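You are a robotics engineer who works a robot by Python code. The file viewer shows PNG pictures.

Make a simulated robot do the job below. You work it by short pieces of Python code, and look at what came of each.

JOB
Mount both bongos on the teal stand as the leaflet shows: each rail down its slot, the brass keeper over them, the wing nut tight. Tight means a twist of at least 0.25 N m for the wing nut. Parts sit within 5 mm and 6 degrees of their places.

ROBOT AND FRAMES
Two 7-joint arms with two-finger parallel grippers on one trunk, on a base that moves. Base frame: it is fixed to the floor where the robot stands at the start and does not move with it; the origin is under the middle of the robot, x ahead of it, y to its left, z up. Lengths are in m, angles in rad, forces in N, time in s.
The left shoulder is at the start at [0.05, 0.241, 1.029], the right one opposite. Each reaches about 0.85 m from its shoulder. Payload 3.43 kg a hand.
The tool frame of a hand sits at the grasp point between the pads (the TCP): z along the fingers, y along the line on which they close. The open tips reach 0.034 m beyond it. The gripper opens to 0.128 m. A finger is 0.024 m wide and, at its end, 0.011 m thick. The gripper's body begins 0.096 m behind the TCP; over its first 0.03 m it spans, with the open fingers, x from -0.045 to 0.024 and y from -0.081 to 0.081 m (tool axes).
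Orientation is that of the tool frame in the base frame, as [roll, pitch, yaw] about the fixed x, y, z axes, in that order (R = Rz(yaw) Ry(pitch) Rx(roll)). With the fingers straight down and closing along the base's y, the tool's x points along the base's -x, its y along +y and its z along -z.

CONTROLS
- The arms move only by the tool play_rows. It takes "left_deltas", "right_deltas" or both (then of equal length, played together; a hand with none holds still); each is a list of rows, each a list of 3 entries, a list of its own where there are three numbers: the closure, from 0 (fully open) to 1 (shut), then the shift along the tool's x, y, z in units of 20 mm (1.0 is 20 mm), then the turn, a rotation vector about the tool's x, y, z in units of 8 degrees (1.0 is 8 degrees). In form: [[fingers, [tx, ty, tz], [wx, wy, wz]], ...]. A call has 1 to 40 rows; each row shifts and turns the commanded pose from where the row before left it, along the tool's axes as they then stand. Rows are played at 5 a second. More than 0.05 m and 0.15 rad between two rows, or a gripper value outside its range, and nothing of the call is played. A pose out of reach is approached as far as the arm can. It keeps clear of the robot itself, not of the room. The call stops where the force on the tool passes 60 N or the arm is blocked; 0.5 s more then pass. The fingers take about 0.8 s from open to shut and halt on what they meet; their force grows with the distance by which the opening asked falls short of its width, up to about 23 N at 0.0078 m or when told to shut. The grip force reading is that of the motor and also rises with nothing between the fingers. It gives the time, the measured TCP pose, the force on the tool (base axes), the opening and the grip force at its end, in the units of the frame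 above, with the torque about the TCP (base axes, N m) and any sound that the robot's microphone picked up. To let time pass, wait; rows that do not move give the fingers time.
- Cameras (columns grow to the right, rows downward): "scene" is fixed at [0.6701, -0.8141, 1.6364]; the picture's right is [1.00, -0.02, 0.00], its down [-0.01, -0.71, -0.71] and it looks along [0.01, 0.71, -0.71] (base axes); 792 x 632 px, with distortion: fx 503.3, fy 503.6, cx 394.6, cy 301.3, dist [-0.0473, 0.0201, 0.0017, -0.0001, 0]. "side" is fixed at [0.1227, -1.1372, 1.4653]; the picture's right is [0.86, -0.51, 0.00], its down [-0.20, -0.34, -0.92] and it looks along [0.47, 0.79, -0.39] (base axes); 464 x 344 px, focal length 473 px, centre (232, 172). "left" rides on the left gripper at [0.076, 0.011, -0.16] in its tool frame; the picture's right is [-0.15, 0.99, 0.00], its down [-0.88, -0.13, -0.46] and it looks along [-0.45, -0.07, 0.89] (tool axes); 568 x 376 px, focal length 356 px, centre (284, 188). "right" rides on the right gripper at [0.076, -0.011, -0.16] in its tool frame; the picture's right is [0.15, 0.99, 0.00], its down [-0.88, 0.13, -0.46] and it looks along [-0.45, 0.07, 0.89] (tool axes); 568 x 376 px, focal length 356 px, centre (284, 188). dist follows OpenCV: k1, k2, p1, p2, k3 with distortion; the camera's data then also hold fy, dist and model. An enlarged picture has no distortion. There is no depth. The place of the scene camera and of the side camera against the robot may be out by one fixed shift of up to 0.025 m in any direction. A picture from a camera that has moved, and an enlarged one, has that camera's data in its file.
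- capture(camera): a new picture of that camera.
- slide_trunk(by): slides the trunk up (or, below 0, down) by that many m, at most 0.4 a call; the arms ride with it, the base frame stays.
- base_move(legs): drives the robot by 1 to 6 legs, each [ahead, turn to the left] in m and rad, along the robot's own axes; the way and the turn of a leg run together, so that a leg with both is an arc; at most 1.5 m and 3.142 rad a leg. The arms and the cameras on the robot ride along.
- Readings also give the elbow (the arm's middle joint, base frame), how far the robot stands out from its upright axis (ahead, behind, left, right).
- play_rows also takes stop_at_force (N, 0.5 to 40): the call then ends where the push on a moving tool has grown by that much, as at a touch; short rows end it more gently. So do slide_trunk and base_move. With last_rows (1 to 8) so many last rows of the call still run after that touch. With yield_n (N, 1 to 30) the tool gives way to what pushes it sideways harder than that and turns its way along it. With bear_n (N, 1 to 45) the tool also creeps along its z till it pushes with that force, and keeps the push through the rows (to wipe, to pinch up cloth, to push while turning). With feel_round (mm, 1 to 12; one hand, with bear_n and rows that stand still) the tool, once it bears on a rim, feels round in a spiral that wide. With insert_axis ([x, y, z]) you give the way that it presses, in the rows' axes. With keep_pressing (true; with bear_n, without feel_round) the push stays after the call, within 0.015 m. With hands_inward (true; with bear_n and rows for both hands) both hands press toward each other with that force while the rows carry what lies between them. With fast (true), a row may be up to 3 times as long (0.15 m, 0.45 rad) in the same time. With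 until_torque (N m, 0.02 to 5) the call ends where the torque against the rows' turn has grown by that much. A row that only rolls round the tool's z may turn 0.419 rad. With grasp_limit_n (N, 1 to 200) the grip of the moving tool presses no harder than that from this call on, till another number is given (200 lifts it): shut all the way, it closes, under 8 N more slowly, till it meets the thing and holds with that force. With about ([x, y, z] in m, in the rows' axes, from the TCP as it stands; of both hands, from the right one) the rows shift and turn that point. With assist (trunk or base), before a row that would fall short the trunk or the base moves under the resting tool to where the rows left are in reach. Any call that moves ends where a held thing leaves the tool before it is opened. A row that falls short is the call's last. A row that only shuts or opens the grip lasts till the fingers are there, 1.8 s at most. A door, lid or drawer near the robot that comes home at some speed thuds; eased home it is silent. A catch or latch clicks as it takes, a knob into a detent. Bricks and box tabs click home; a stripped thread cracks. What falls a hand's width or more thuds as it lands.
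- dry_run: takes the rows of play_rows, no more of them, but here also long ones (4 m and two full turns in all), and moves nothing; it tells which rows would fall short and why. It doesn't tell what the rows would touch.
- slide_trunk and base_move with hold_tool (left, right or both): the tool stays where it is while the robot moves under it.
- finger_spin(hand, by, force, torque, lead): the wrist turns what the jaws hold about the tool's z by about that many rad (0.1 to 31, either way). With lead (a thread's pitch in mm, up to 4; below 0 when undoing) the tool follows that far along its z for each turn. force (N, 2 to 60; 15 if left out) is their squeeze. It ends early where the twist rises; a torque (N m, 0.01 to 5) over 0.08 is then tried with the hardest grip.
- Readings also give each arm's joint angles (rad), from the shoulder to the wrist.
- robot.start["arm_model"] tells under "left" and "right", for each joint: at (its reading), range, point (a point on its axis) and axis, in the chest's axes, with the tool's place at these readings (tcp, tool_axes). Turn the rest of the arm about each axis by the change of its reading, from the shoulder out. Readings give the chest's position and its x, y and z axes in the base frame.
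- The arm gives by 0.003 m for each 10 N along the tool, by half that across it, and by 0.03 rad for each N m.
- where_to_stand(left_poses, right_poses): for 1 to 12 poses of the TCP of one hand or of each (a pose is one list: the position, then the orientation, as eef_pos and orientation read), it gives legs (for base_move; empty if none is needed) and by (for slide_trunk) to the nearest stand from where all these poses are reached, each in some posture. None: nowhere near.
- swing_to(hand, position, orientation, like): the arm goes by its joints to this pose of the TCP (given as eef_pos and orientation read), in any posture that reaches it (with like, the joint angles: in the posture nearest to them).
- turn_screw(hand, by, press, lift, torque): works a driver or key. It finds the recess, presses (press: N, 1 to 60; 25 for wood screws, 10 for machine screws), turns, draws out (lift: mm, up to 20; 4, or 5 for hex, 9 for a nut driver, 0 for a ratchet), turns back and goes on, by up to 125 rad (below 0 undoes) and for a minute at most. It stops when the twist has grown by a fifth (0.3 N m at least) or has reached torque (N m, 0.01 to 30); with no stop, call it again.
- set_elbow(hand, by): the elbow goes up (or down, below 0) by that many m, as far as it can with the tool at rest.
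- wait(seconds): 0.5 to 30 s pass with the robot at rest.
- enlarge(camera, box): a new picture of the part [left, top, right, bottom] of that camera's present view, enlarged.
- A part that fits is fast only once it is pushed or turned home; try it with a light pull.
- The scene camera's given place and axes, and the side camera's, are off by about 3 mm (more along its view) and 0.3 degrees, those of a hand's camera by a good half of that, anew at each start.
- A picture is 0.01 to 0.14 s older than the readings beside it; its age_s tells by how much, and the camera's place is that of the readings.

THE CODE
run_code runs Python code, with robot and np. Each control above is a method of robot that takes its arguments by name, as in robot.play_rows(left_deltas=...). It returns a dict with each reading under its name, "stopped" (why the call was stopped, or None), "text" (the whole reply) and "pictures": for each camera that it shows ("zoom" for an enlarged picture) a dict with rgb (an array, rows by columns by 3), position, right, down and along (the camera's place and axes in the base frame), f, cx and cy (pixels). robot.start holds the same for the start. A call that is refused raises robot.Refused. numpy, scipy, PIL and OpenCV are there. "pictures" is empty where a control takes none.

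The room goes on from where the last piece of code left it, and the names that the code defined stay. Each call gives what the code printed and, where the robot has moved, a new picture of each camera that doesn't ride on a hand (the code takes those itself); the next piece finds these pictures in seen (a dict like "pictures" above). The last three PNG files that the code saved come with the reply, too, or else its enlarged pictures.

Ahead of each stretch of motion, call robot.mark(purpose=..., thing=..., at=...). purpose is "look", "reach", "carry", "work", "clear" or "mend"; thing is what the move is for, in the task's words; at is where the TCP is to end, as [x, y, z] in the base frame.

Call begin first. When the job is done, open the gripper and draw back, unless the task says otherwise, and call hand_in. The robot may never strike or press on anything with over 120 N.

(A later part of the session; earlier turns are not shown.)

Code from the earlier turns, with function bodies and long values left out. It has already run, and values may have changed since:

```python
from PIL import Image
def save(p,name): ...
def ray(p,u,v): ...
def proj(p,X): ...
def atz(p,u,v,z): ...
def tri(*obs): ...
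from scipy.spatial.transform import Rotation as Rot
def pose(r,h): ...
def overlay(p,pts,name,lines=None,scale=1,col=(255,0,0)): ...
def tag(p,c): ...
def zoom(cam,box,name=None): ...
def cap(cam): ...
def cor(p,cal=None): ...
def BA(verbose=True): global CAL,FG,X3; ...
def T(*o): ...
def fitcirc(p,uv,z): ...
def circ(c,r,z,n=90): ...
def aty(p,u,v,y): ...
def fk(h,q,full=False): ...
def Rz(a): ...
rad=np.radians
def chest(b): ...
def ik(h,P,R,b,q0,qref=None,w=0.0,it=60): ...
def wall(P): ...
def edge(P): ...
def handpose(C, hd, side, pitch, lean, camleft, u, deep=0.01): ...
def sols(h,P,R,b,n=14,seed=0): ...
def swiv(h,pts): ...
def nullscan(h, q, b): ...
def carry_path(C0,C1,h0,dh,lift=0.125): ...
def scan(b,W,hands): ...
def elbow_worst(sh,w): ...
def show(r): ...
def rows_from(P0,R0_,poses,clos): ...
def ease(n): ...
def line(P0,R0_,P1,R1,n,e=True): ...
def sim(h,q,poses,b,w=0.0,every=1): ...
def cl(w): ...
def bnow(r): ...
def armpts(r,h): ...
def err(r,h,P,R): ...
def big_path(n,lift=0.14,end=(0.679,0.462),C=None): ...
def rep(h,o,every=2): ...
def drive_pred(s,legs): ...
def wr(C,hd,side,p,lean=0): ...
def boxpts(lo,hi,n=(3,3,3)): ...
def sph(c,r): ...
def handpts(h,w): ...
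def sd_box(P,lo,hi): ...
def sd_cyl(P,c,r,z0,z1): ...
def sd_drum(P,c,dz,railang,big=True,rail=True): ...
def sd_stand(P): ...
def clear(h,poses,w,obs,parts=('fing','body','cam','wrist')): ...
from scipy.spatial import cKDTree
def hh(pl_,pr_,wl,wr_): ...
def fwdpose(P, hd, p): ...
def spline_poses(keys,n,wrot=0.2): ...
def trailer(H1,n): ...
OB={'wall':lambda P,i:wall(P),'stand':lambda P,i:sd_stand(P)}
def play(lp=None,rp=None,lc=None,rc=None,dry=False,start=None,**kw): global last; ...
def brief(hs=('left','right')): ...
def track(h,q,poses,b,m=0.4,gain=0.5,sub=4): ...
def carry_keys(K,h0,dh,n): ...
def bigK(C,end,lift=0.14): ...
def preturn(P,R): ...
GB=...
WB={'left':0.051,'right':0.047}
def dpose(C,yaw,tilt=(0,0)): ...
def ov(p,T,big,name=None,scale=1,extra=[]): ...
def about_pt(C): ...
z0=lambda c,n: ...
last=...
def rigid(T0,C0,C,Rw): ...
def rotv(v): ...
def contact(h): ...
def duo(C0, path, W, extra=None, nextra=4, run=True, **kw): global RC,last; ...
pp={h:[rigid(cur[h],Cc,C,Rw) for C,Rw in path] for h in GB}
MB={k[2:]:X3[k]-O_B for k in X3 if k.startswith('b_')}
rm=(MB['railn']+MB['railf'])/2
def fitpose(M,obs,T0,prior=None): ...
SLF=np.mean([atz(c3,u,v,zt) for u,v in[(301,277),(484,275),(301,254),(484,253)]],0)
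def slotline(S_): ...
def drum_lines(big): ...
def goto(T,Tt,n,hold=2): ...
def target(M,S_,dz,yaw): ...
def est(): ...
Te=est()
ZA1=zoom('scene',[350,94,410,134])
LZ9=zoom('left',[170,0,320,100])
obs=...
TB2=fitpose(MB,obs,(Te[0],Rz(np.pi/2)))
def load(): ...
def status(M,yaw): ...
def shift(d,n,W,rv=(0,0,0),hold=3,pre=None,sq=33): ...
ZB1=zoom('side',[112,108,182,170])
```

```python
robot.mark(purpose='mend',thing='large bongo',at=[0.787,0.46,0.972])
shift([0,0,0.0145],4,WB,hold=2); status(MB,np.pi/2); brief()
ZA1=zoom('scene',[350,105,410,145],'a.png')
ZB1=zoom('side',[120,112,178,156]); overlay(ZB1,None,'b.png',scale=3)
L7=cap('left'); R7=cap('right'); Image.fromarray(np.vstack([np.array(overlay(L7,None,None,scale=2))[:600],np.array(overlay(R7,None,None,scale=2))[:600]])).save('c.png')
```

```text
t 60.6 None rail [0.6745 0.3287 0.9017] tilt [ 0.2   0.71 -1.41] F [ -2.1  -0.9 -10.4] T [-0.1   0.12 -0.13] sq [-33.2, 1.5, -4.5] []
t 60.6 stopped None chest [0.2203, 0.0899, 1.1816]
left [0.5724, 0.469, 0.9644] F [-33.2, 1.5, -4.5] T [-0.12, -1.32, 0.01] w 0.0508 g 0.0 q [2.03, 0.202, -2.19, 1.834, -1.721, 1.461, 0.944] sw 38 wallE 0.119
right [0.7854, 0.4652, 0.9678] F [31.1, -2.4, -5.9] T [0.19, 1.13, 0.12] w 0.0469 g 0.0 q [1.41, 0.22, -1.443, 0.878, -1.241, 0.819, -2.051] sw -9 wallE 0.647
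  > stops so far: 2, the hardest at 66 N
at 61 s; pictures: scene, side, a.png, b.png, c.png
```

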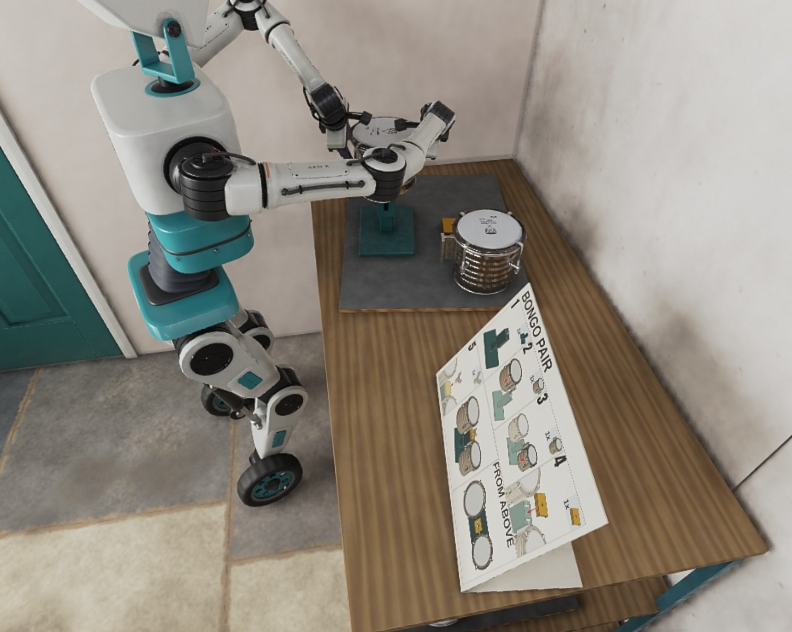

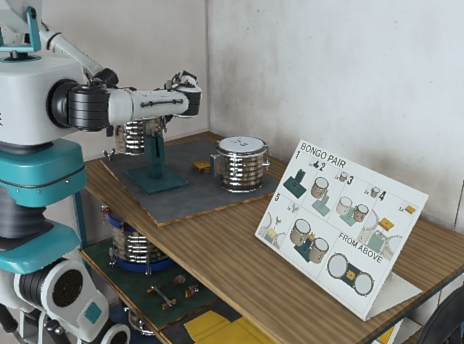

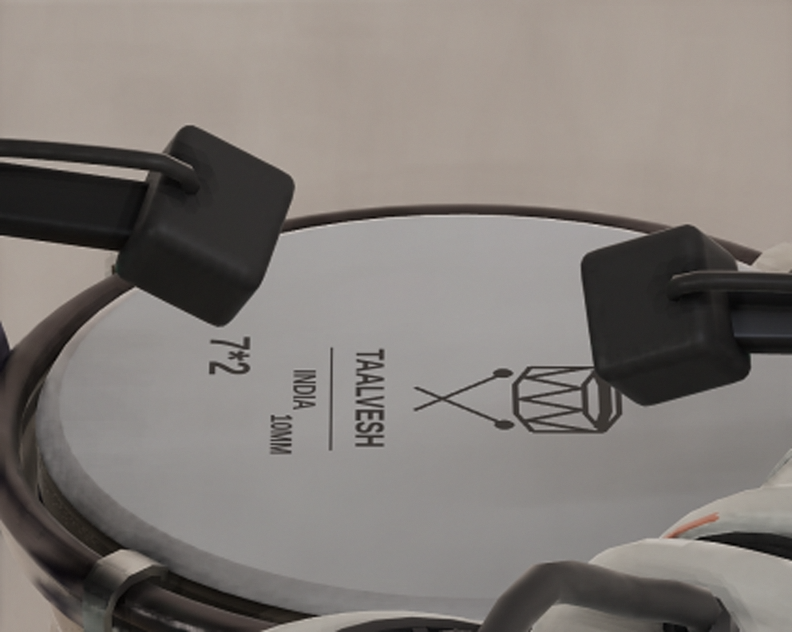

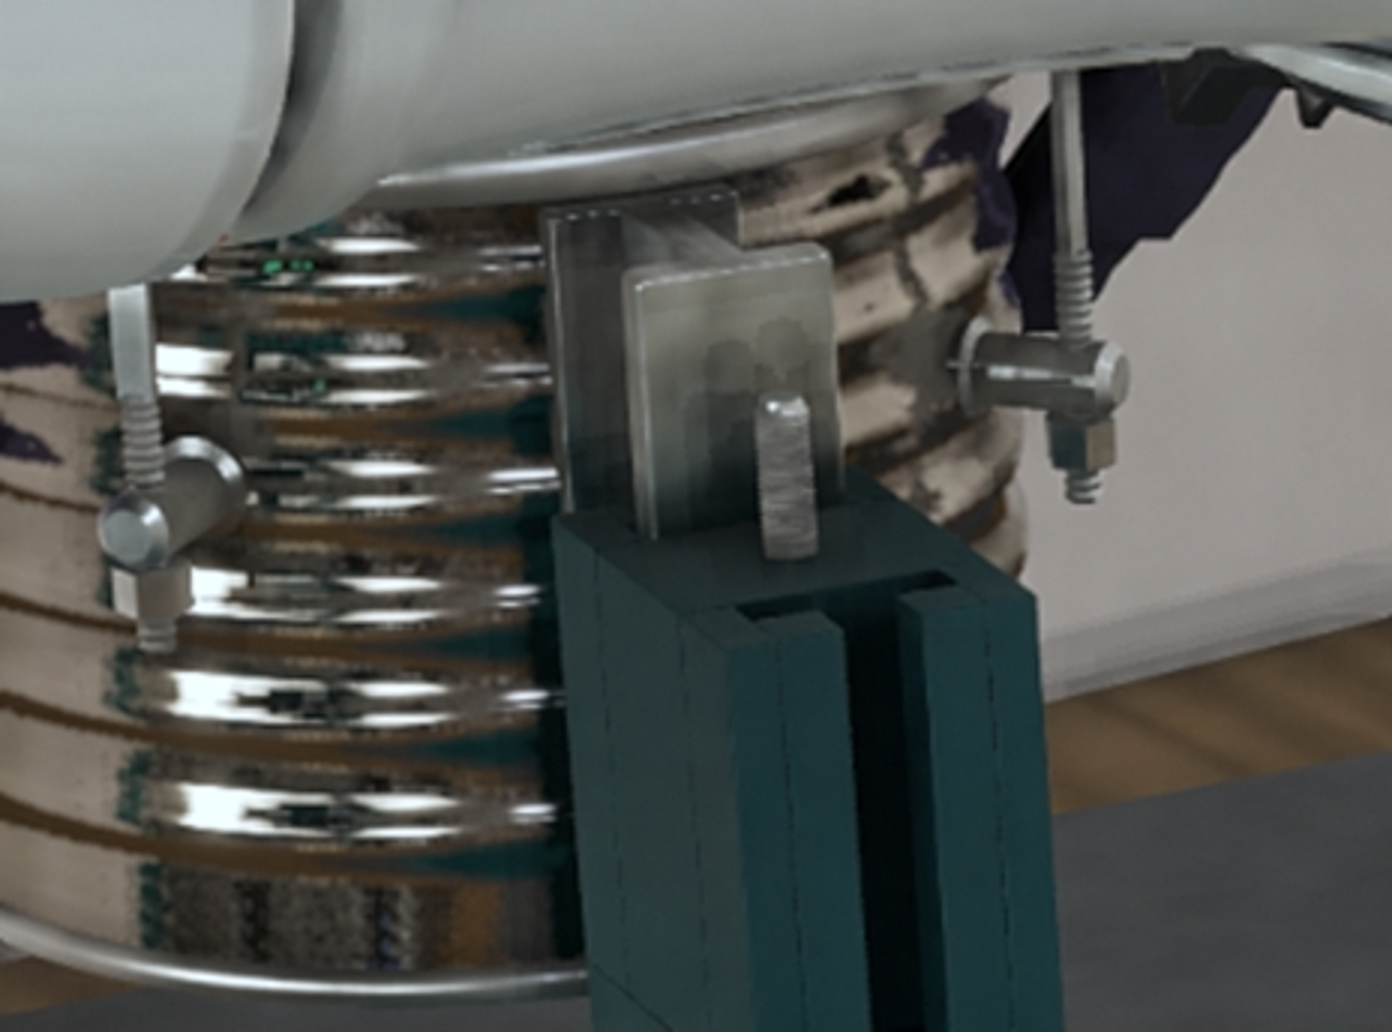

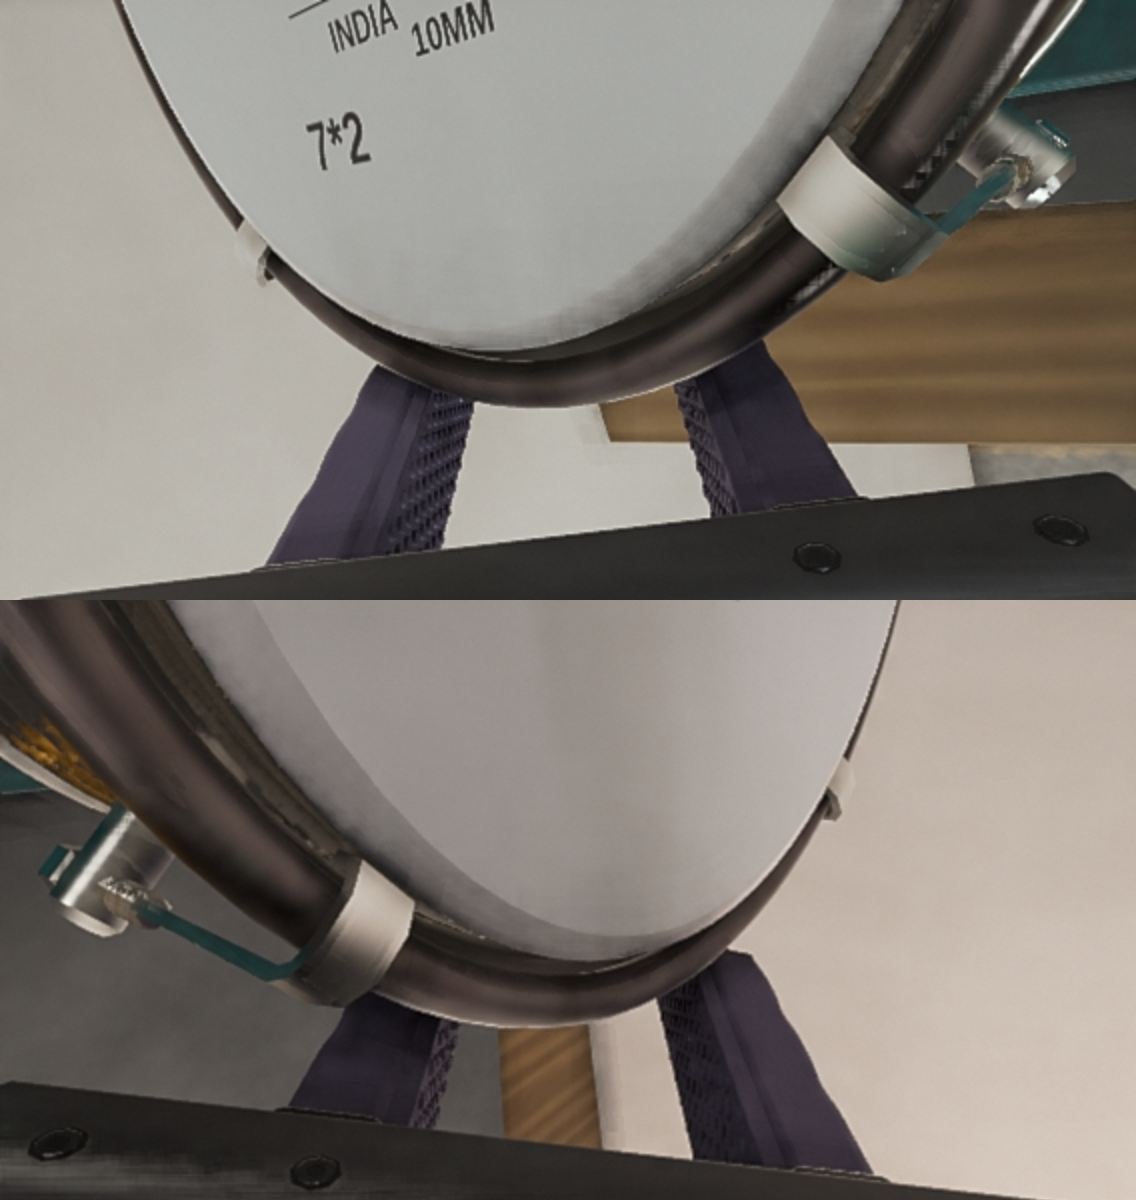

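```python
MB['lug2']=MB['lug']*[1,-1,1]+[0,2*rm[1],0]
obs=[('dot+',ZA1,502,373,2),('dot-',ZA1,504.5,425,2),('star',ZA1,238.5,357,2),('line+',ZA1,331,347,2),('line-',ZA1,330.5,450,2),('mm',ZA1,270,454,3),
 ('lug',ZB1,1117/3,378/3,1.5),('lug2',ZB1,124/3,530/3,1.5),('rto+',ZB1,637/3,283/3,1.5),('rto-',ZB1,828/3,253/3,1.5),
 ('star',L7,167.5,66.5,1.3),('line+',L7,144.5,8.7,1.3),('mm',L7,247.5,15,1.5)]
TB3=fitpose(MB,obs,(Te[0]+[0,0,-0.028],Rz(np.pi/2))); print(SLF,'rail top',TB3[0]+TB3[1]@MB['rt'])
ov(ZB1,TB3,True,'a.png',scale=3,extra=[slotline(SLF)]);
for h in GB: print(contact(h))
```

```text
centre [0.6804 0.4489 1.0001] rot vs T0 deg [-0.3479  1.0528 -0.2375] +- [0.2183 0.2828 0.2351]
rail bottom [0.6786 0.3251 0.9167] +- [0.0005 0.0008 0.0005] res [ 0.7  0.6 -0.4  0.5 -0.6 -0.8  1.   0.5 -0.1  0.1  0.2 -0.5  1.5 -0.3
  0.1  0.   0.1 -0.   0.1  0.5 -0.3  1.   0.   0.2 -0.3  0.6]
[0.6795 0.3268 0.9452] rail top [0.6798 0.3255 0.9844]
[ 0.0091 -0.0257 -0.0309]
[ 0.0115  0.0241 -0.0272]
at 61 s; pictures: a.png
```

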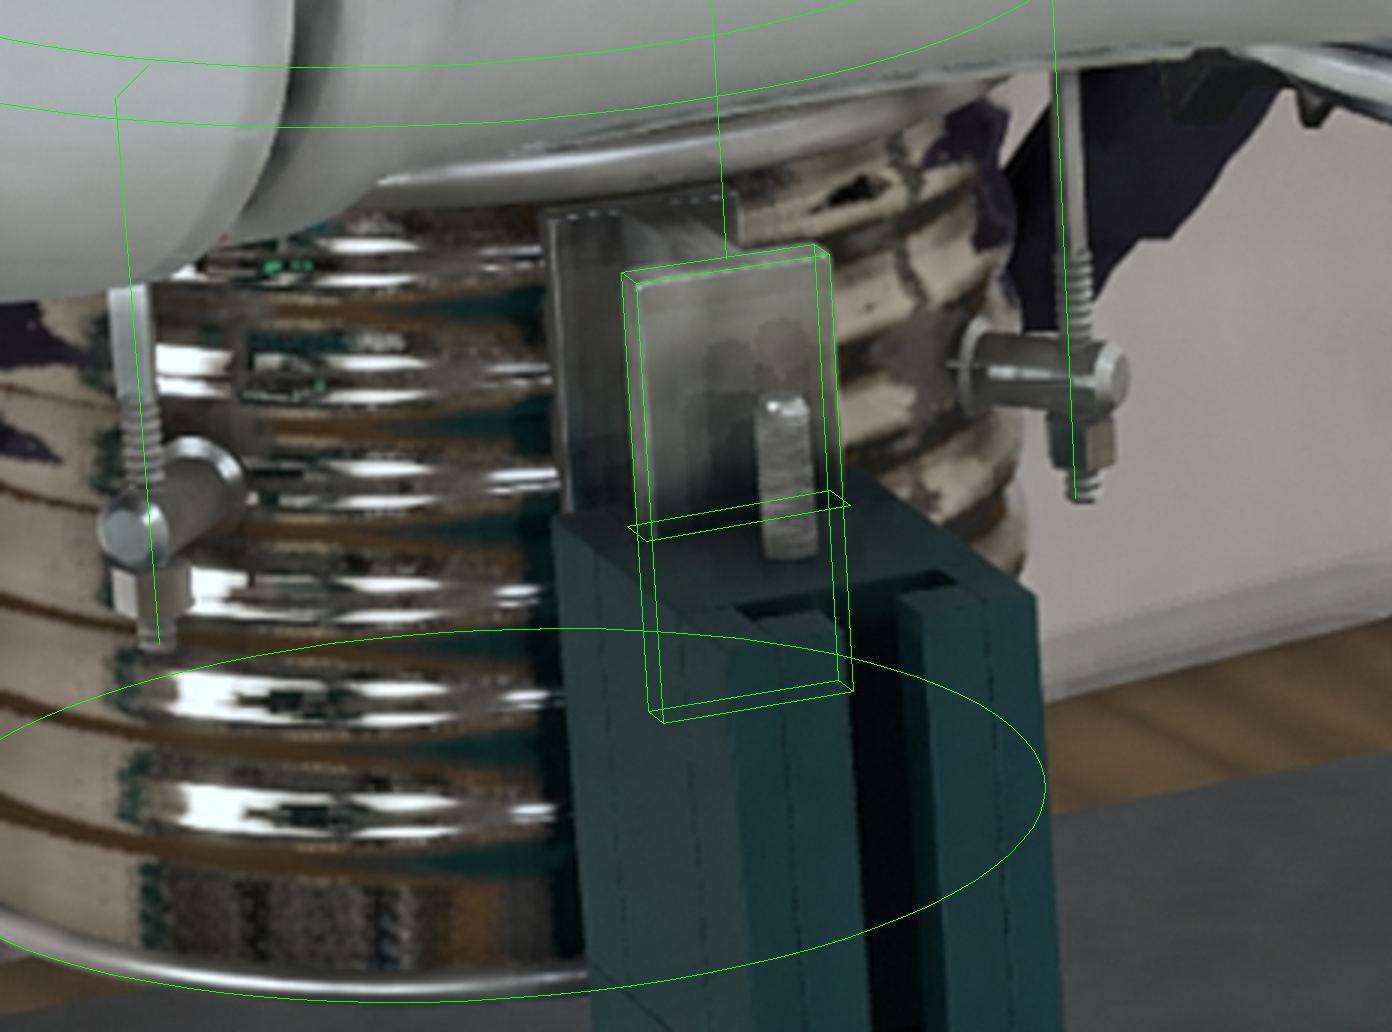

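```python
REL={h:(pose(last,h)[1].T@(TB3[0]-pose(last,h)[0]),pose(last,h)[1].T@TB3[1]) for h in GB}
def about_rail(M,rvdeg,d0,down,n,W,hold=2,wig=0.0,sq=33):
    C,R=est(); rb=C+R@M['rb']; Rw=rotv(np.radians(rvdeg)); C1=rb+Rw@(C-rb)+np.array(d0)
    p=[(C+(C1-C)*t,rotv(np.radians(rvdeg)*t)) for t in((0.5,1) if np.any(rvdeg) or np.any(d0) else ())]
    for i in range(n): p.append((C1+[wig*np.sin(np.pi/2*(i+1)),0,-down*(i+1)/n],Rw))
    p+=[(C1+[0,0,-down],Rw)]*hold
    return duo(C,p,W,bear_n=sq,hands_inward=True)
robot.mark(purpose='carry',thing='large bongo',at=[0.786,0.465,0.927])
about_rail(MB,[0.6,-0.9,0.0],[-0.0002,0,0],0.007,3,WB); status(MB,np.pi/2)
ZB1=zoom('side',[120,112,178,156]); ov(ZB1,est(),True,'a.png',scale=3,extra=[slotline(SLF)]);
```

```text
t 62.1 None rail [0.6791 0.3235 0.9099] tilt [ 0.    0.02 -0.25] F [-0.6 -2.4 -9.6] T [-0.17  0.12 -0.09] sq [-33.1, 0.7, -4.5] []
at 62 s; pictures: scene, side, a.png
```

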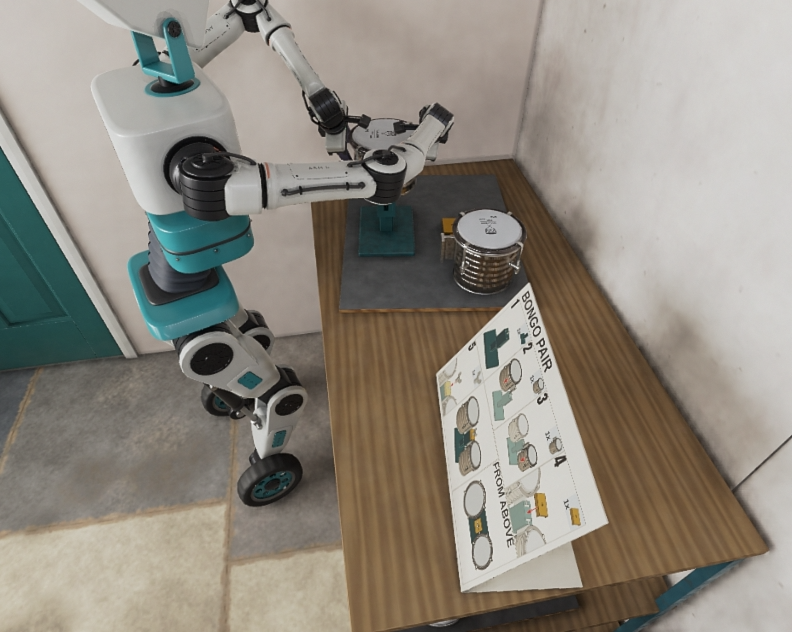

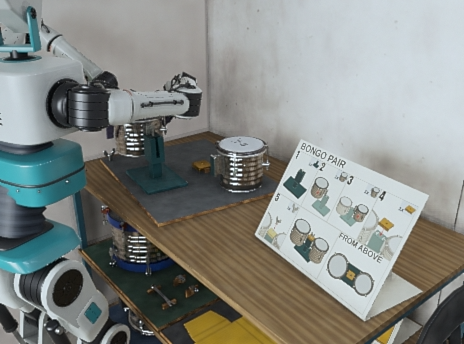

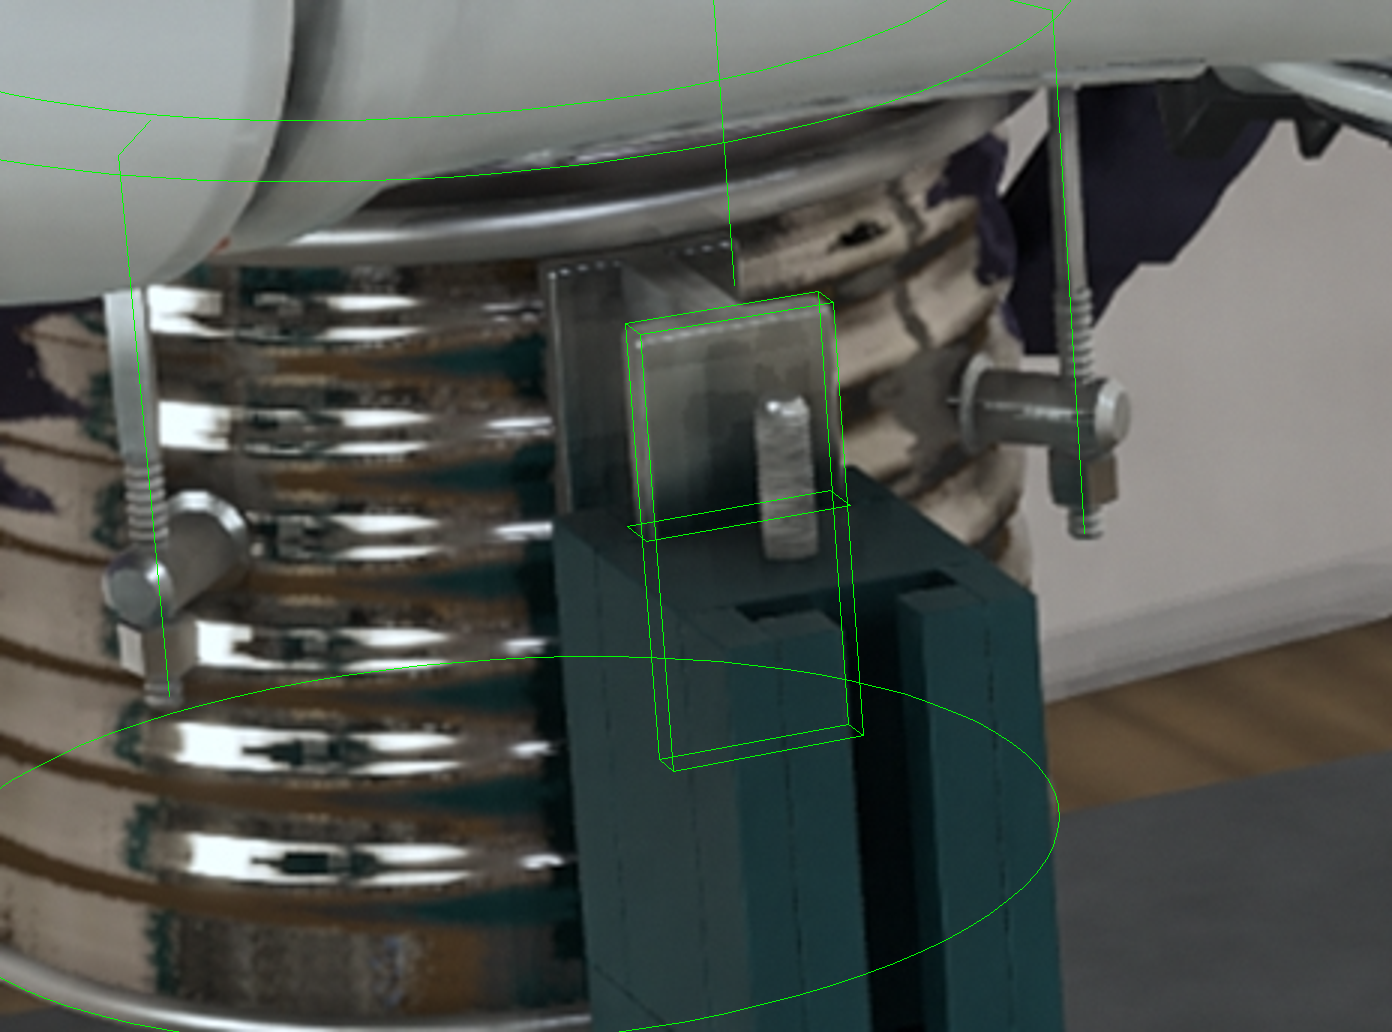

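```python
for k in range(4):
    about_rail(MB,[0,0,0],[0,0,0],0.0075,3,WB); status(MB,np.pi/2); F,Tq=load()
    if F[2]>-6.5 or F[1]>1.5 or abs(F[0])>3.5: print('halt'); break
ZB1=zoom('side',[120,115,178,159]); ov(ZB1,est(),True,'a.png',scale=3,extra=[slotline(SLF)]); brief()
```

```text
t 63.6 None rail [0.6791 0.3235 0.9026] tilt [-0.05  0.03 -0.2 ] F [-2.7  1.  -9.7] T [-0.01  0.35 -0.41] sq [-35.5, 4.1, -3.7] []
t 65.0 None rail [0.6796 0.3234 0.8954] tilt [-0.05  0.03 -0.2 ] F [ -2.1  -1.6 -10.2] T [-0.12  0.11 -0.27] sq [-35.4, 2.3, -5.0] []
t 66.2 None rail [0.6787 0.3242 0.8888] tilt [-0.06 -0.   -0.2 ] F [-1.3  0.8 -7.2] T [-0.14  0.2  -0.15] sq [-33.4, 2.2, -2.9] []
t 67.4 None rail [0.6798 0.3242 0.8804] tilt [-0.05  0.02 -0.14] F [-1.3  2.5 -9.2] T [-0.09 -0.09 -0.19] sq [-35.3, 3.6, -5.2] []
halt
t 67.4 stopped None chest [0.2204, 0.0901, 1.1817]
left [0.572, 0.4685, 0.9268] F [-35.3, 3.6, -5.2] T [-0.1, -1.43, 0.02] w 0.051 g 0.1 q [1.953, 0.175, -2.236, 1.827, -1.799, 1.428, 1.023] sw 39 wallE 0.123
right [0.7859, 0.4634, 0.9346] F [34.0, -1.1, -4.0] T [0.08, 1.16, 0.09] w 0.0468 g 0.3 q [1.353, 0.215, -1.447, 0.869, -1.258, 0.766, -2.096] sw -9 wallE 0.647
  > stops so far: 2, the hardest at 66 N
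at 67 s; pictures: scene, side, a.png
```

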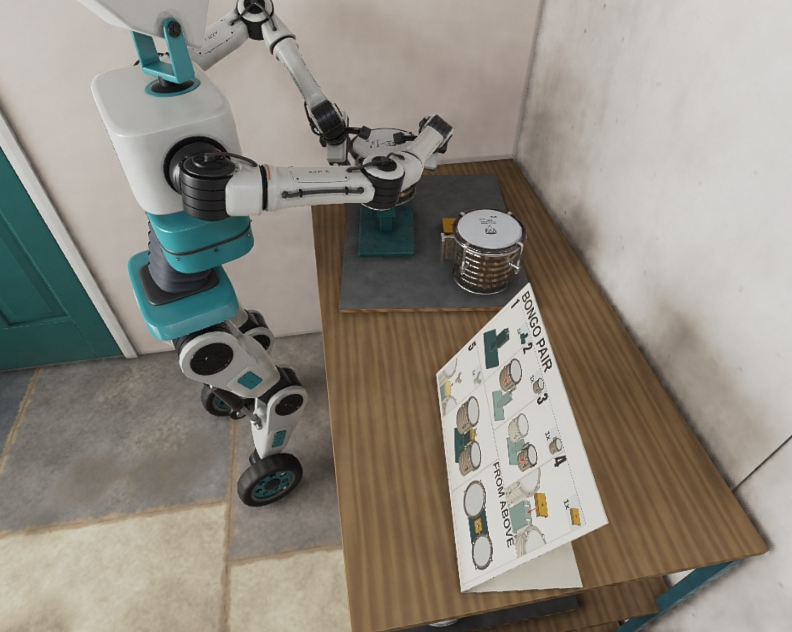

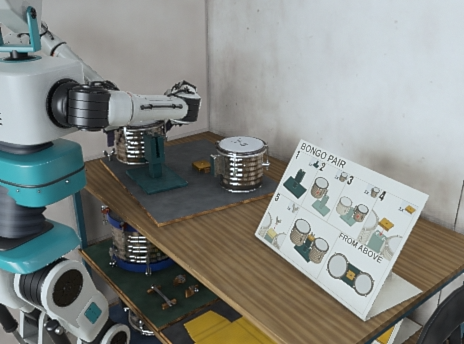

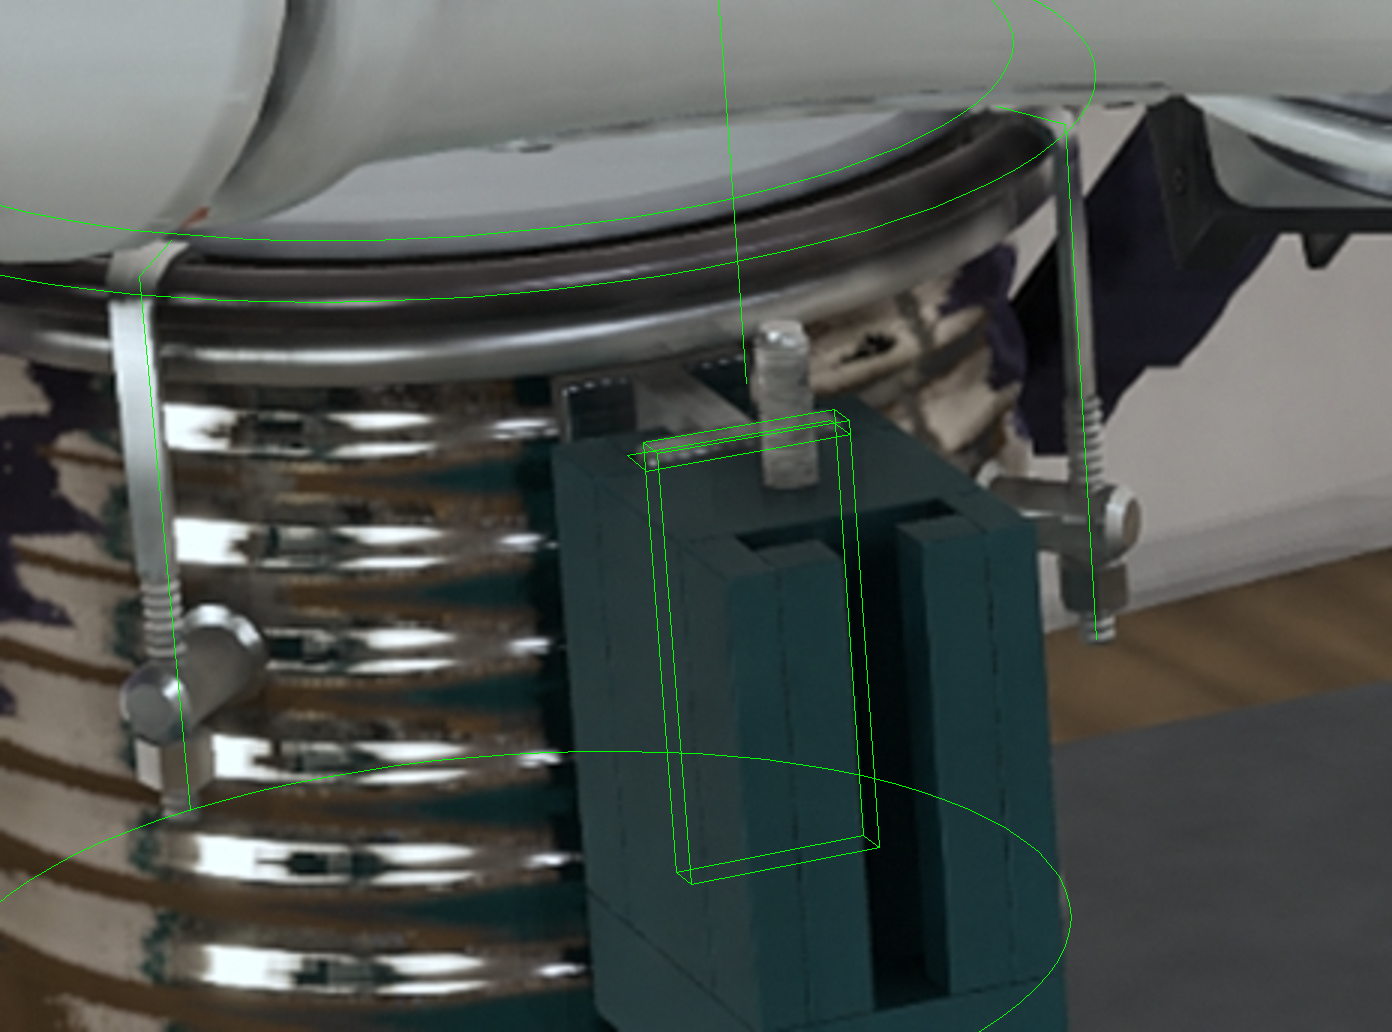

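```python
for k,d in enumerate((0.005,0.004,0.003)):
    about_rail(MB,[0,0,0],[-0.0005,0,0] if k==0 else [0,0,0],d,2,WB,hold=3); status(MB,np.pi/2); F,Tq=load()
    if F[2]>-3.5: break
ZB1=zoom('side',[138,122,170,146]); overlay(cor(ZB1),None,'a.png',scale=2,lines=[slotline(SLF)]); brief()
```

```text
t 69.1 None rail [0.6782 0.3236 0.8768] tilt [-0.29 -0.02 -0.12] F [-1.   3.4 -7.2] T [-0.16  0.11 -0.17] sq [-32.5, 3.5, -3.5] []
t 70.3 None rail [0.6797 0.325  0.875 ] tilt [-0.15 -0.11 -0.19] F [1.7 7.9 2.4] T [-0.01  0.05 -0.16] sq [-32.4, 6.0, 0.7] []
t 70.3 stopped None chest [0.2199, 0.09, 1.1818]
left [0.5718, 0.4694, 0.9193] F [-32.4, 6.0, 0.7] T [-0.28, -1.37, 0.1] w 0.0523 g 1.9 q [1.937, 0.173, -2.243, 1.822, -1.815, 1.421, 1.035] sw 38 wallE 0.123
right [0.7859, 0.4638, 0.9303] F [34.1, 1.9, 1.7] T [-0.06, 1.22, 0.03] w 0.0485 g 3.2 q [1.342, 0.208, -1.443, 0.857, -1.257, 0.761, -2.107] sw -9 wallE 0.645
  > stops so far: 2, the hardest at 66 N
at 70 s; pictures: scene, side, a.png
```

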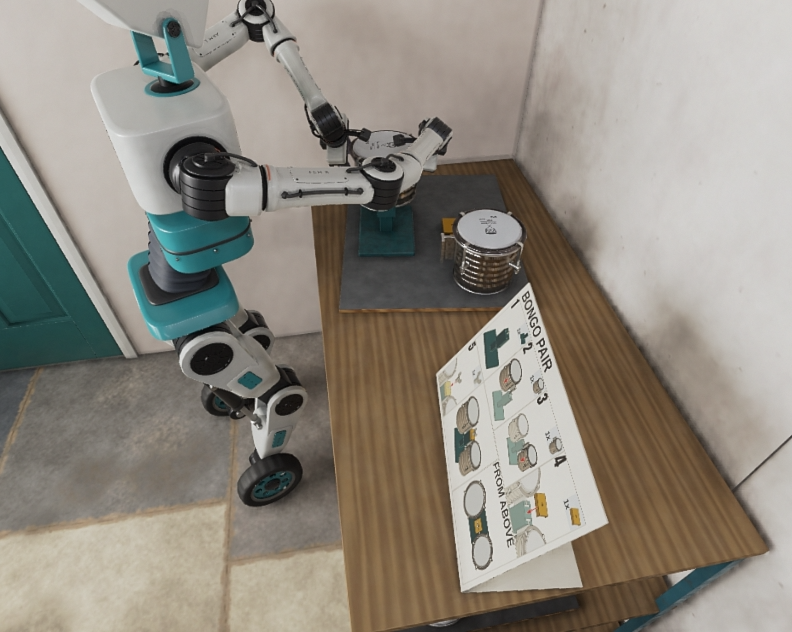

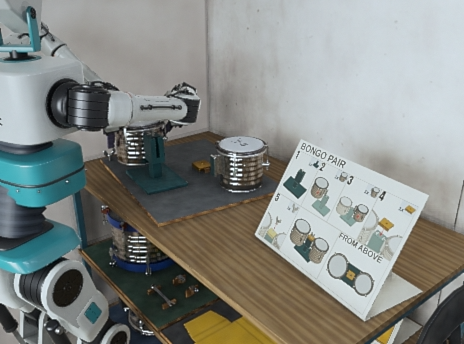

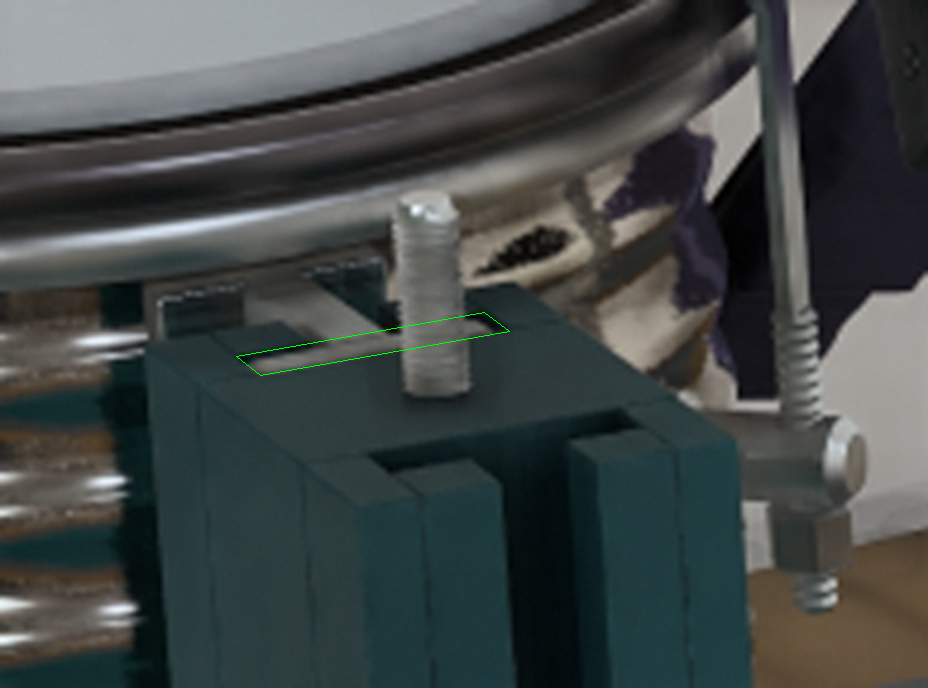

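```python
CBf=np.array([0.6795,0.450,0.9605]); CSm=np.array([0.921,0.1205,0.9195]); CSf=np.array([0.6795,0.1765,0.9605])
def handpose2(C,hd,toe=0,**g):
    P,R=handpose(C,hd,**g); piv=P-g['deep']*R[:,2]; return rigid((P,R),piv,piv,Rz(-g['side']*toe))
GS={'left':dict(side=1,pitch=rad(59),lean=rad(8),camleft=1,u=0.095,deep=0.010,toe=rad(2.2)),'right':dict(side=-1,pitch=rad(70),lean=rad(6),camleft=1,u=0.095,deep=0.006,toe=rad(1.2))}
WS={'left':0.052,'right':0.055}; HS0=rad(6)
def smallK(C,end,lift=0.14):
    z=C[2]; return [[C[0],C[1],z,0],[C[0]-0.002,C[1],z+0.04,0],[C[0]-0.04,C[1],z+0.11,0.2],[0.79,0.135,z+lift,0.6],[0.72,0.155,z+lift,0.9],[end[0],end[1],z+lift,1]]
OBB={**OB,'big':lambda P,i:sd_drum(P,CBf,0.041,-np.pi/2)}
def leaflet(P,i=0): return sd_box(P,[0.77,-0.6,0.77],[1.08,-0.165,1.04])
OBB['leaf']=leaflet
bA=bnow(last); cb=np.array([bA[0],bA[1],0]); TH=rad(11); dth=TH-bA[2]; b3=(bA[0],bA[1],TH,0.152)
PRE={h:handpose2(CSm+[0,0,0.145],HS0,**{**GS[h],'u':0.108}) for h in GS}
tp={}
for h,sg in(('left',-1),('right',1)):
    P,R=pose(last,h); o=np.array([sg*0.997,-sg*0.07,0]); tgt=preturn(*PRE[h])
    tp[h]=spline_poses([(P,R),(P+0.02*o+[0,0,0.002],R),(P+0.026*o+[0,0,0.06],R),(P+0.026*o+[0,-0.01,0.125],line(P,R,*tgt,10,e=False)[0][1]),tgt],32)
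    print(h,tgt[0],clear(h,tp[h],0.052,OBB),max(np.linalg.norm(r_[2]) for r_ in rows_from(P,R,tp[h],0))*rad(8))
    o=track(h,last[h+'_joint angles'],tp[h],bA,gain=1.0); rep(h,o,4)
    path=[(CSm+[0,0,0.1],HS0),(CSm,HS0)]+carry_keys(smallK(CSm,(0.6795,0.168)),HS0,-np.pi/2,10)+[(np.array([0.6795,0.1765,z]),HS0-np.pi/2) for z in(1.03,0.9605)]
    pp[h]=[handpose2(C,hd,**GS[h]) for C,hd in path]; print(' carry',clear(h,pp[h],0.055,OBB))
    globals()['o_'+h]=track(h,o[-1][0],pp[h],b3,gain=1.0); rep(h,globals()['o_'+h],1)
print(np.round([hh([a],[b_],0.05,0.05) for a,b_ in zip(tp['left'],tp['right'])],3)); print(hh(pp['left'],pp['right'],0.05,0.05))
def segd(a,b,c,d):
    t=np.linspace(0,1,15)[:,None]; return cKDTree(a+(b-a)*t).query(c+(d-c)*t)[0].min()
print('forearms',np.round([segd(l[2][3],l[2][5],r_[2][3],r_[2][5]) for l,r_ in zip(o_left,o_right)],3))
```

```text
left [0.8317 0.4472 1.056 ] {'fing/big': (0.011, 0), 'body/big': (0.028, 0)} 0.10808224799089872
  e0.000 d0.394 sw  34 wallE 0.106 wallW 0.321 [ 1.9   0.23 -2.19  1.87 -1.87  1.49  1.05]
  e0.000 d0.374 sw  32 wallE 0.092 wallW 0.318 [ 1.99  0.3  -2.12  1.96 -1.8   1.56  1.  ]
  e0.000 d0.381 sw  31 wallE 0.086 wallW 0.315 [ 2.13  0.36 -2.    1.93 -1.6   1.61  1.04]
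  e0.000 d0.398 sw  28 wallE 0.076 wallW 0.298 [ 2.12  0.4  -1.95  1.86 -1.53  1.58  1.26]
  e0.000 d0.431 sw  24 wallE 0.074 wallW 0.277 [ 2.07  0.4  -1.91  1.71 -1.48  1.5   1.5 ]
  e0.000 d0.475 sw  21 wallE 0.082 wallW 0.258 [ 2.    0.35 -1.87  1.49 -1.47  1.38  1.74]
  e0.000 d0.520 sw  19 wallE 0.104 wallW 0.246 [ 1.92  0.25 -1.83  1.24 -1.47  1.25  1.99]
  e0.000 d0.559 sw  17 wallE 0.138 wallW 0.246 [ 1.84  0.12 -1.81  0.96 -1.48  1.13  2.18]
  e0.000 d0.581 sw  16 wallE 0.165 wallW 0.249 [ 1.8   0.02 -1.8   0.77 -1.48  1.07  2.26]
 carry {}
  e0.000 d0.580 sw  17 wallE 0.272 wallW 0.451 [ 1.73 -0.   -1.83  0.77 -1.52  1.    2.31]
  e0.000 d0.583 sw  18 wallE 0.278 wallW 0.451 [ 1.57 -0.02 -1.9   0.74 -1.6   0.84  2.35]
  e0.000 d0.580 sw  18 wallE 0.273 wallW 0.451 [ 1.61 -0.01 -1.88  0.77 -1.58  0.88  2.35]
  e0.000 d0.576 sw  17 wallE 0.266 wallW 0.448 [ 1.66  0.02 -1.86  0.81 -1.56  0.92  2.33]
  e0.000 d0.575 sw  14 wallE 0.252 wallW 0.430 [ 1.7   0.06 -1.78  0.83 -1.47  0.97  2.1 ]
  e0.000 d0.578 sw   9 wallE 0.244 wallW 0.411 [ 1.7   0.09 -1.69  0.79 -1.37  1.03  1.78]
  e0.000 d0.582 sw   4 wallE 0.239 wallW 0.393 [ 1.69  0.11 -1.6   0.75 -1.27  1.13  1.45]
  e0.000 d0.588 sw  -1 wallE 0.243 wallW 0.383 [ 1.68  0.09 -1.53  0.68 -1.19  1.25  1.13]
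  e0.000 d0.595 sw  -3 wallE 0.257 wallW 0.383 [ 1.67  0.05 -1.48  0.59 -1.13  1.39  0.85]
  e0.000 d0.596 sw  -5 wallE 0.262 wallW 0.388 [ 1.66  0.03 -1.46  0.58 -1.1   1.49  0.67]
  e0.000 d0.587 sw  -5 wallE 0.245 wallW 0.390 [ 1.65  0.09 -1.45  0.7  -1.09  1.52  0.63]
  e0.000 d0.576 sw  -5 wallE 0.229 wallW 0.390 [ 1.65  0.14 -1.45  0.82 -1.08  1.53  0.62]
  e0.000 d0.572 sw  -5 wallE 0.220 wallW 0.381 [ 1.6   0.17 -1.46  0.85 -1.1   1.49  0.6 ]
  e0.000 d0.572 sw  -5 wallE 0.218 wallW 0.381 [ 1.49  0.17 -1.5   0.86 -1.14  1.39  0.54]
right [0.9197 0.2522 1.0589] {'fing/big': (0.007, 0), 'body/big': (0.015, 0)} 0.058705061544992325
  e0.000 d0.577 sw -10 wallE 0.639 wallW 0.402 [ 1.34  0.19 -1.43  0.8  -1.24  0.79 -2.15]
  e0.000 d0.585 sw -11 wallE 0.631 wallW 0.405 [ 1.38  0.16 -1.4   0.72 -1.21  0.85 -2.2 ]
  e0.000 d0.580 sw  -9 wallE 0.639 wallW 0.406 [ 1.5   0.19 -1.41  0.78 -1.22  0.92 -2.07]
  e0.000 d0.566 sw  -4 wallE 0.655 wallW 0.409 [ 1.6   0.25 -1.48  0.91 -1.28  0.94 -1.78]
  e0.000 d0.553 sw   1 wallE 0.675 wallW 0.421 [ 1.67  0.32 -1.57  1.01 -1.35  0.95 -1.51]
  e0.000 d0.545 sw   5 wallE 0.695 wallW 0.442 [ 1.73  0.38 -1.64  1.07 -1.4   1.02 -1.28]
  e0.000 d0.547 sw   8 wallE 0.709 wallW 0.466 [ 1.79  0.42 -1.7   1.06 -1.43  1.13 -1.11]
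  e0.000 d0.556 sw   9 wallE 0.714 wallW 0.487 [ 1.82  0.43 -1.74  0.99 -1.43  1.24 -1.02]
  e0.000 d0.563 sw  10 wallE 0.713 wallW 0.498 [ 1.83  0.43 -1.76  0.93 -1.43  1.29 -0.99]
 carry {}
  e0.000 d0.559 sw  12 wallE 0.843 wallW 0.698 [ 1.77  0.42 -1.79  0.97 -1.46  1.22 -0.94]
  e0.000 d0.558 sw  14 wallE 0.842 wallW 0.698 [ 1.61  0.42 -1.84  0.97 -1.53  1.04 -0.91]
  e0.000 d0.556 sw  13 wallE 0.845 wallW 0.698 [ 1.65  0.43 -1.83  0.99 -1.52  1.08 -0.91]
  e0.000 d0.550 sw  13 wallE 0.850 wallW 0.695 [ 1.71  0.44 -1.82  1.04 -1.51  1.13 -0.86]
  e0.000 d0.519 sw  15 wallE 0.867 wallW 0.678 [ 1.82  0.5  -1.85  1.25 -1.55  1.21 -0.55]
  e0.000 d0.482 sw  17 wallE 0.875 wallW 0.649 [ 1.92  0.53 -1.88  1.46 -1.58  1.31 -0.17]
  e0.000 d0.448 sw  20 wallE 0.864 wallW 0.606 [ 2.    0.49 -1.88  1.63 -1.56  1.44  0.27]
  e0.000 d0.429 sw  23 wallE 0.834 wallW 0.554 [ 2.05  0.38 -1.86  1.72 -1.48  1.55  0.69]
  e0.000 d0.429 sw  27 wallE 0.793 wallW 0.505 [ 2.08  0.25 -1.86  1.72 -1.36  1.62  1.05]
  e0.000 d0.439 sw  32 wallE 0.751 wallW 0.462 [ 2.13  0.11 -1.88  1.67 -1.22  1.63  1.31]
  e0.000 d0.446 sw  36 wallE 0.722 wallW 0.433 [ 2.16  0.02 -1.88  1.64 -1.12  1.62  1.47]
  e0.000 d0.450 sw  37 wallE 0.705 wallW 0.416 [ 2.17 -0.04 -1.87  1.62 -1.07  1.62  1.57]
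  e0.000 d0.452 sw  35 wallE 0.695 wallW 0.407 [ 2.1  -0.07 -1.88  1.61 -1.13  1.6   1.6 ]
  e0.000 d0.447 sw  32 wallE 0.686 wallW 0.407 [ 1.95 -0.1  -1.95  1.63 -1.26  1.52  1.68]
[0.053 0.07  0.077 0.082 0.087 0.089 0.09  0.093 0.092 0.085 0.081 0.08
 0.082 0.085 0.081 0.07  0.062 0.058 0.057 0.053 0.049 0.051 0.056 0.064
 0.074 0.085 0.086 0.089 0.092 0.096 0.099 0.102]
0.07705849921505263
forearms [0.249 0.249 0.249 0.249 0.249 0.249 0.249 0.238 0.206 0.174 0.165 0.164
 0.161 0.157]
at 70 s; pictures: none, as the robot has not moved
```

```python
tp={}
for h,sg,out in(('left',-1,0.022),('right',1,0.028)):
    P,R=pose(last,h); o=np.array([sg*0.997,-sg*0.07,0])
    tp[h]=spline_poses([(P,R),(P+(out-0.003)*o+[0,0,0.001],R),(P+out*o+[0,-0.002,0.04],R),(P+(out-0.006)*o+[0,-0.015,0.10],R),(P+(out-0.016)*o+[0,-0.035,0.14],R)],12)
    print(h,clear(h,[(P_-0.009*o,R_) for P_,R_ in tp[h][2:]],0.052,OBB))
rep('left',track('left',last['left_joint angles'],[(P_+[0.009,0,0],R_) for P_,R_ in tp['left']],bnow(last),m=0.3,gain=1.0),2)
robot.mark(purpose='clear',thing='large bongo',at=tp['left'][-1][0].tolist())
play(tp['left'],tp['right'],cl(WB['left']),cl(WB['right'])); brief()
ZB1=zoom('side',[138,122,170,146]); overlay(cor(ZB1),None,'a.png',scale=2,lines=[slotline(SLF)]);
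```

```text
left {'fing/big': (0.002, 4), 'body/big': (0.032, 0)}
right {'fing/big': (0.003, 4), 'body/big': (0.024, 0)}
  e0.000 d0.405 sw  38 wallE 0.122 wallW 0.323 [ 1.94  0.18 -2.25  1.82 -1.82  1.42  1.04]
  e0.000 d0.393 sw  38 wallE 0.116 wallW 0.321 [ 1.97  0.2  -2.24  1.88 -1.81  1.43  1.05]
  e0.000 d0.387 sw  38 wallE 0.113 wallW 0.323 [ 2.04  0.23 -2.19  1.9  -1.74  1.47  1.  ]
  e0.000 d0.389 sw  38 wallE 0.116 wallW 0.331 [ 2.11  0.23 -2.14  1.9  -1.67  1.51  0.95]
  e0.000 d0.395 sw  38 wallE 0.123 wallW 0.342 [ 2.16  0.22 -2.09  1.87 -1.6   1.55  0.9 ]
  e0.000 d0.404 sw  38 wallE 0.132 wallW 0.354 [ 2.18  0.19 -2.05  1.83 -1.56  1.58  0.87]
  e0.000 d0.407 sw  38 wallE 0.135 wallW 0.358 [ 2.19  0.18 -2.04  1.82 -1.54  1.59  0.87]
t 73.1 stopped None chest [0.2199, 0.0895, 1.1814]
left [0.579, 0.4304, 1.0634] F [0.0, 0.2, -0.9] T [0.0, 0.01, 0.0] w 0.051 g 0.0 q [2.187, 0.164, -2.026, 1.784, -1.532, 1.609, 0.826] sw 38 wallE 0.141
right [0.7763, 0.4344, 1.0664] F [1.0, -0.4, 0.0] T [0.01, 0.01, -0.01] w 0.0469 g 0.0 q [1.571, 0.354, -1.422, 1.107, -1.271, 0.923, -1.895] sw -7 wallE 0.688
  > stops so far: 2, the hardest at 66 N
at 73 s; pictures: scene, side, a.png
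```

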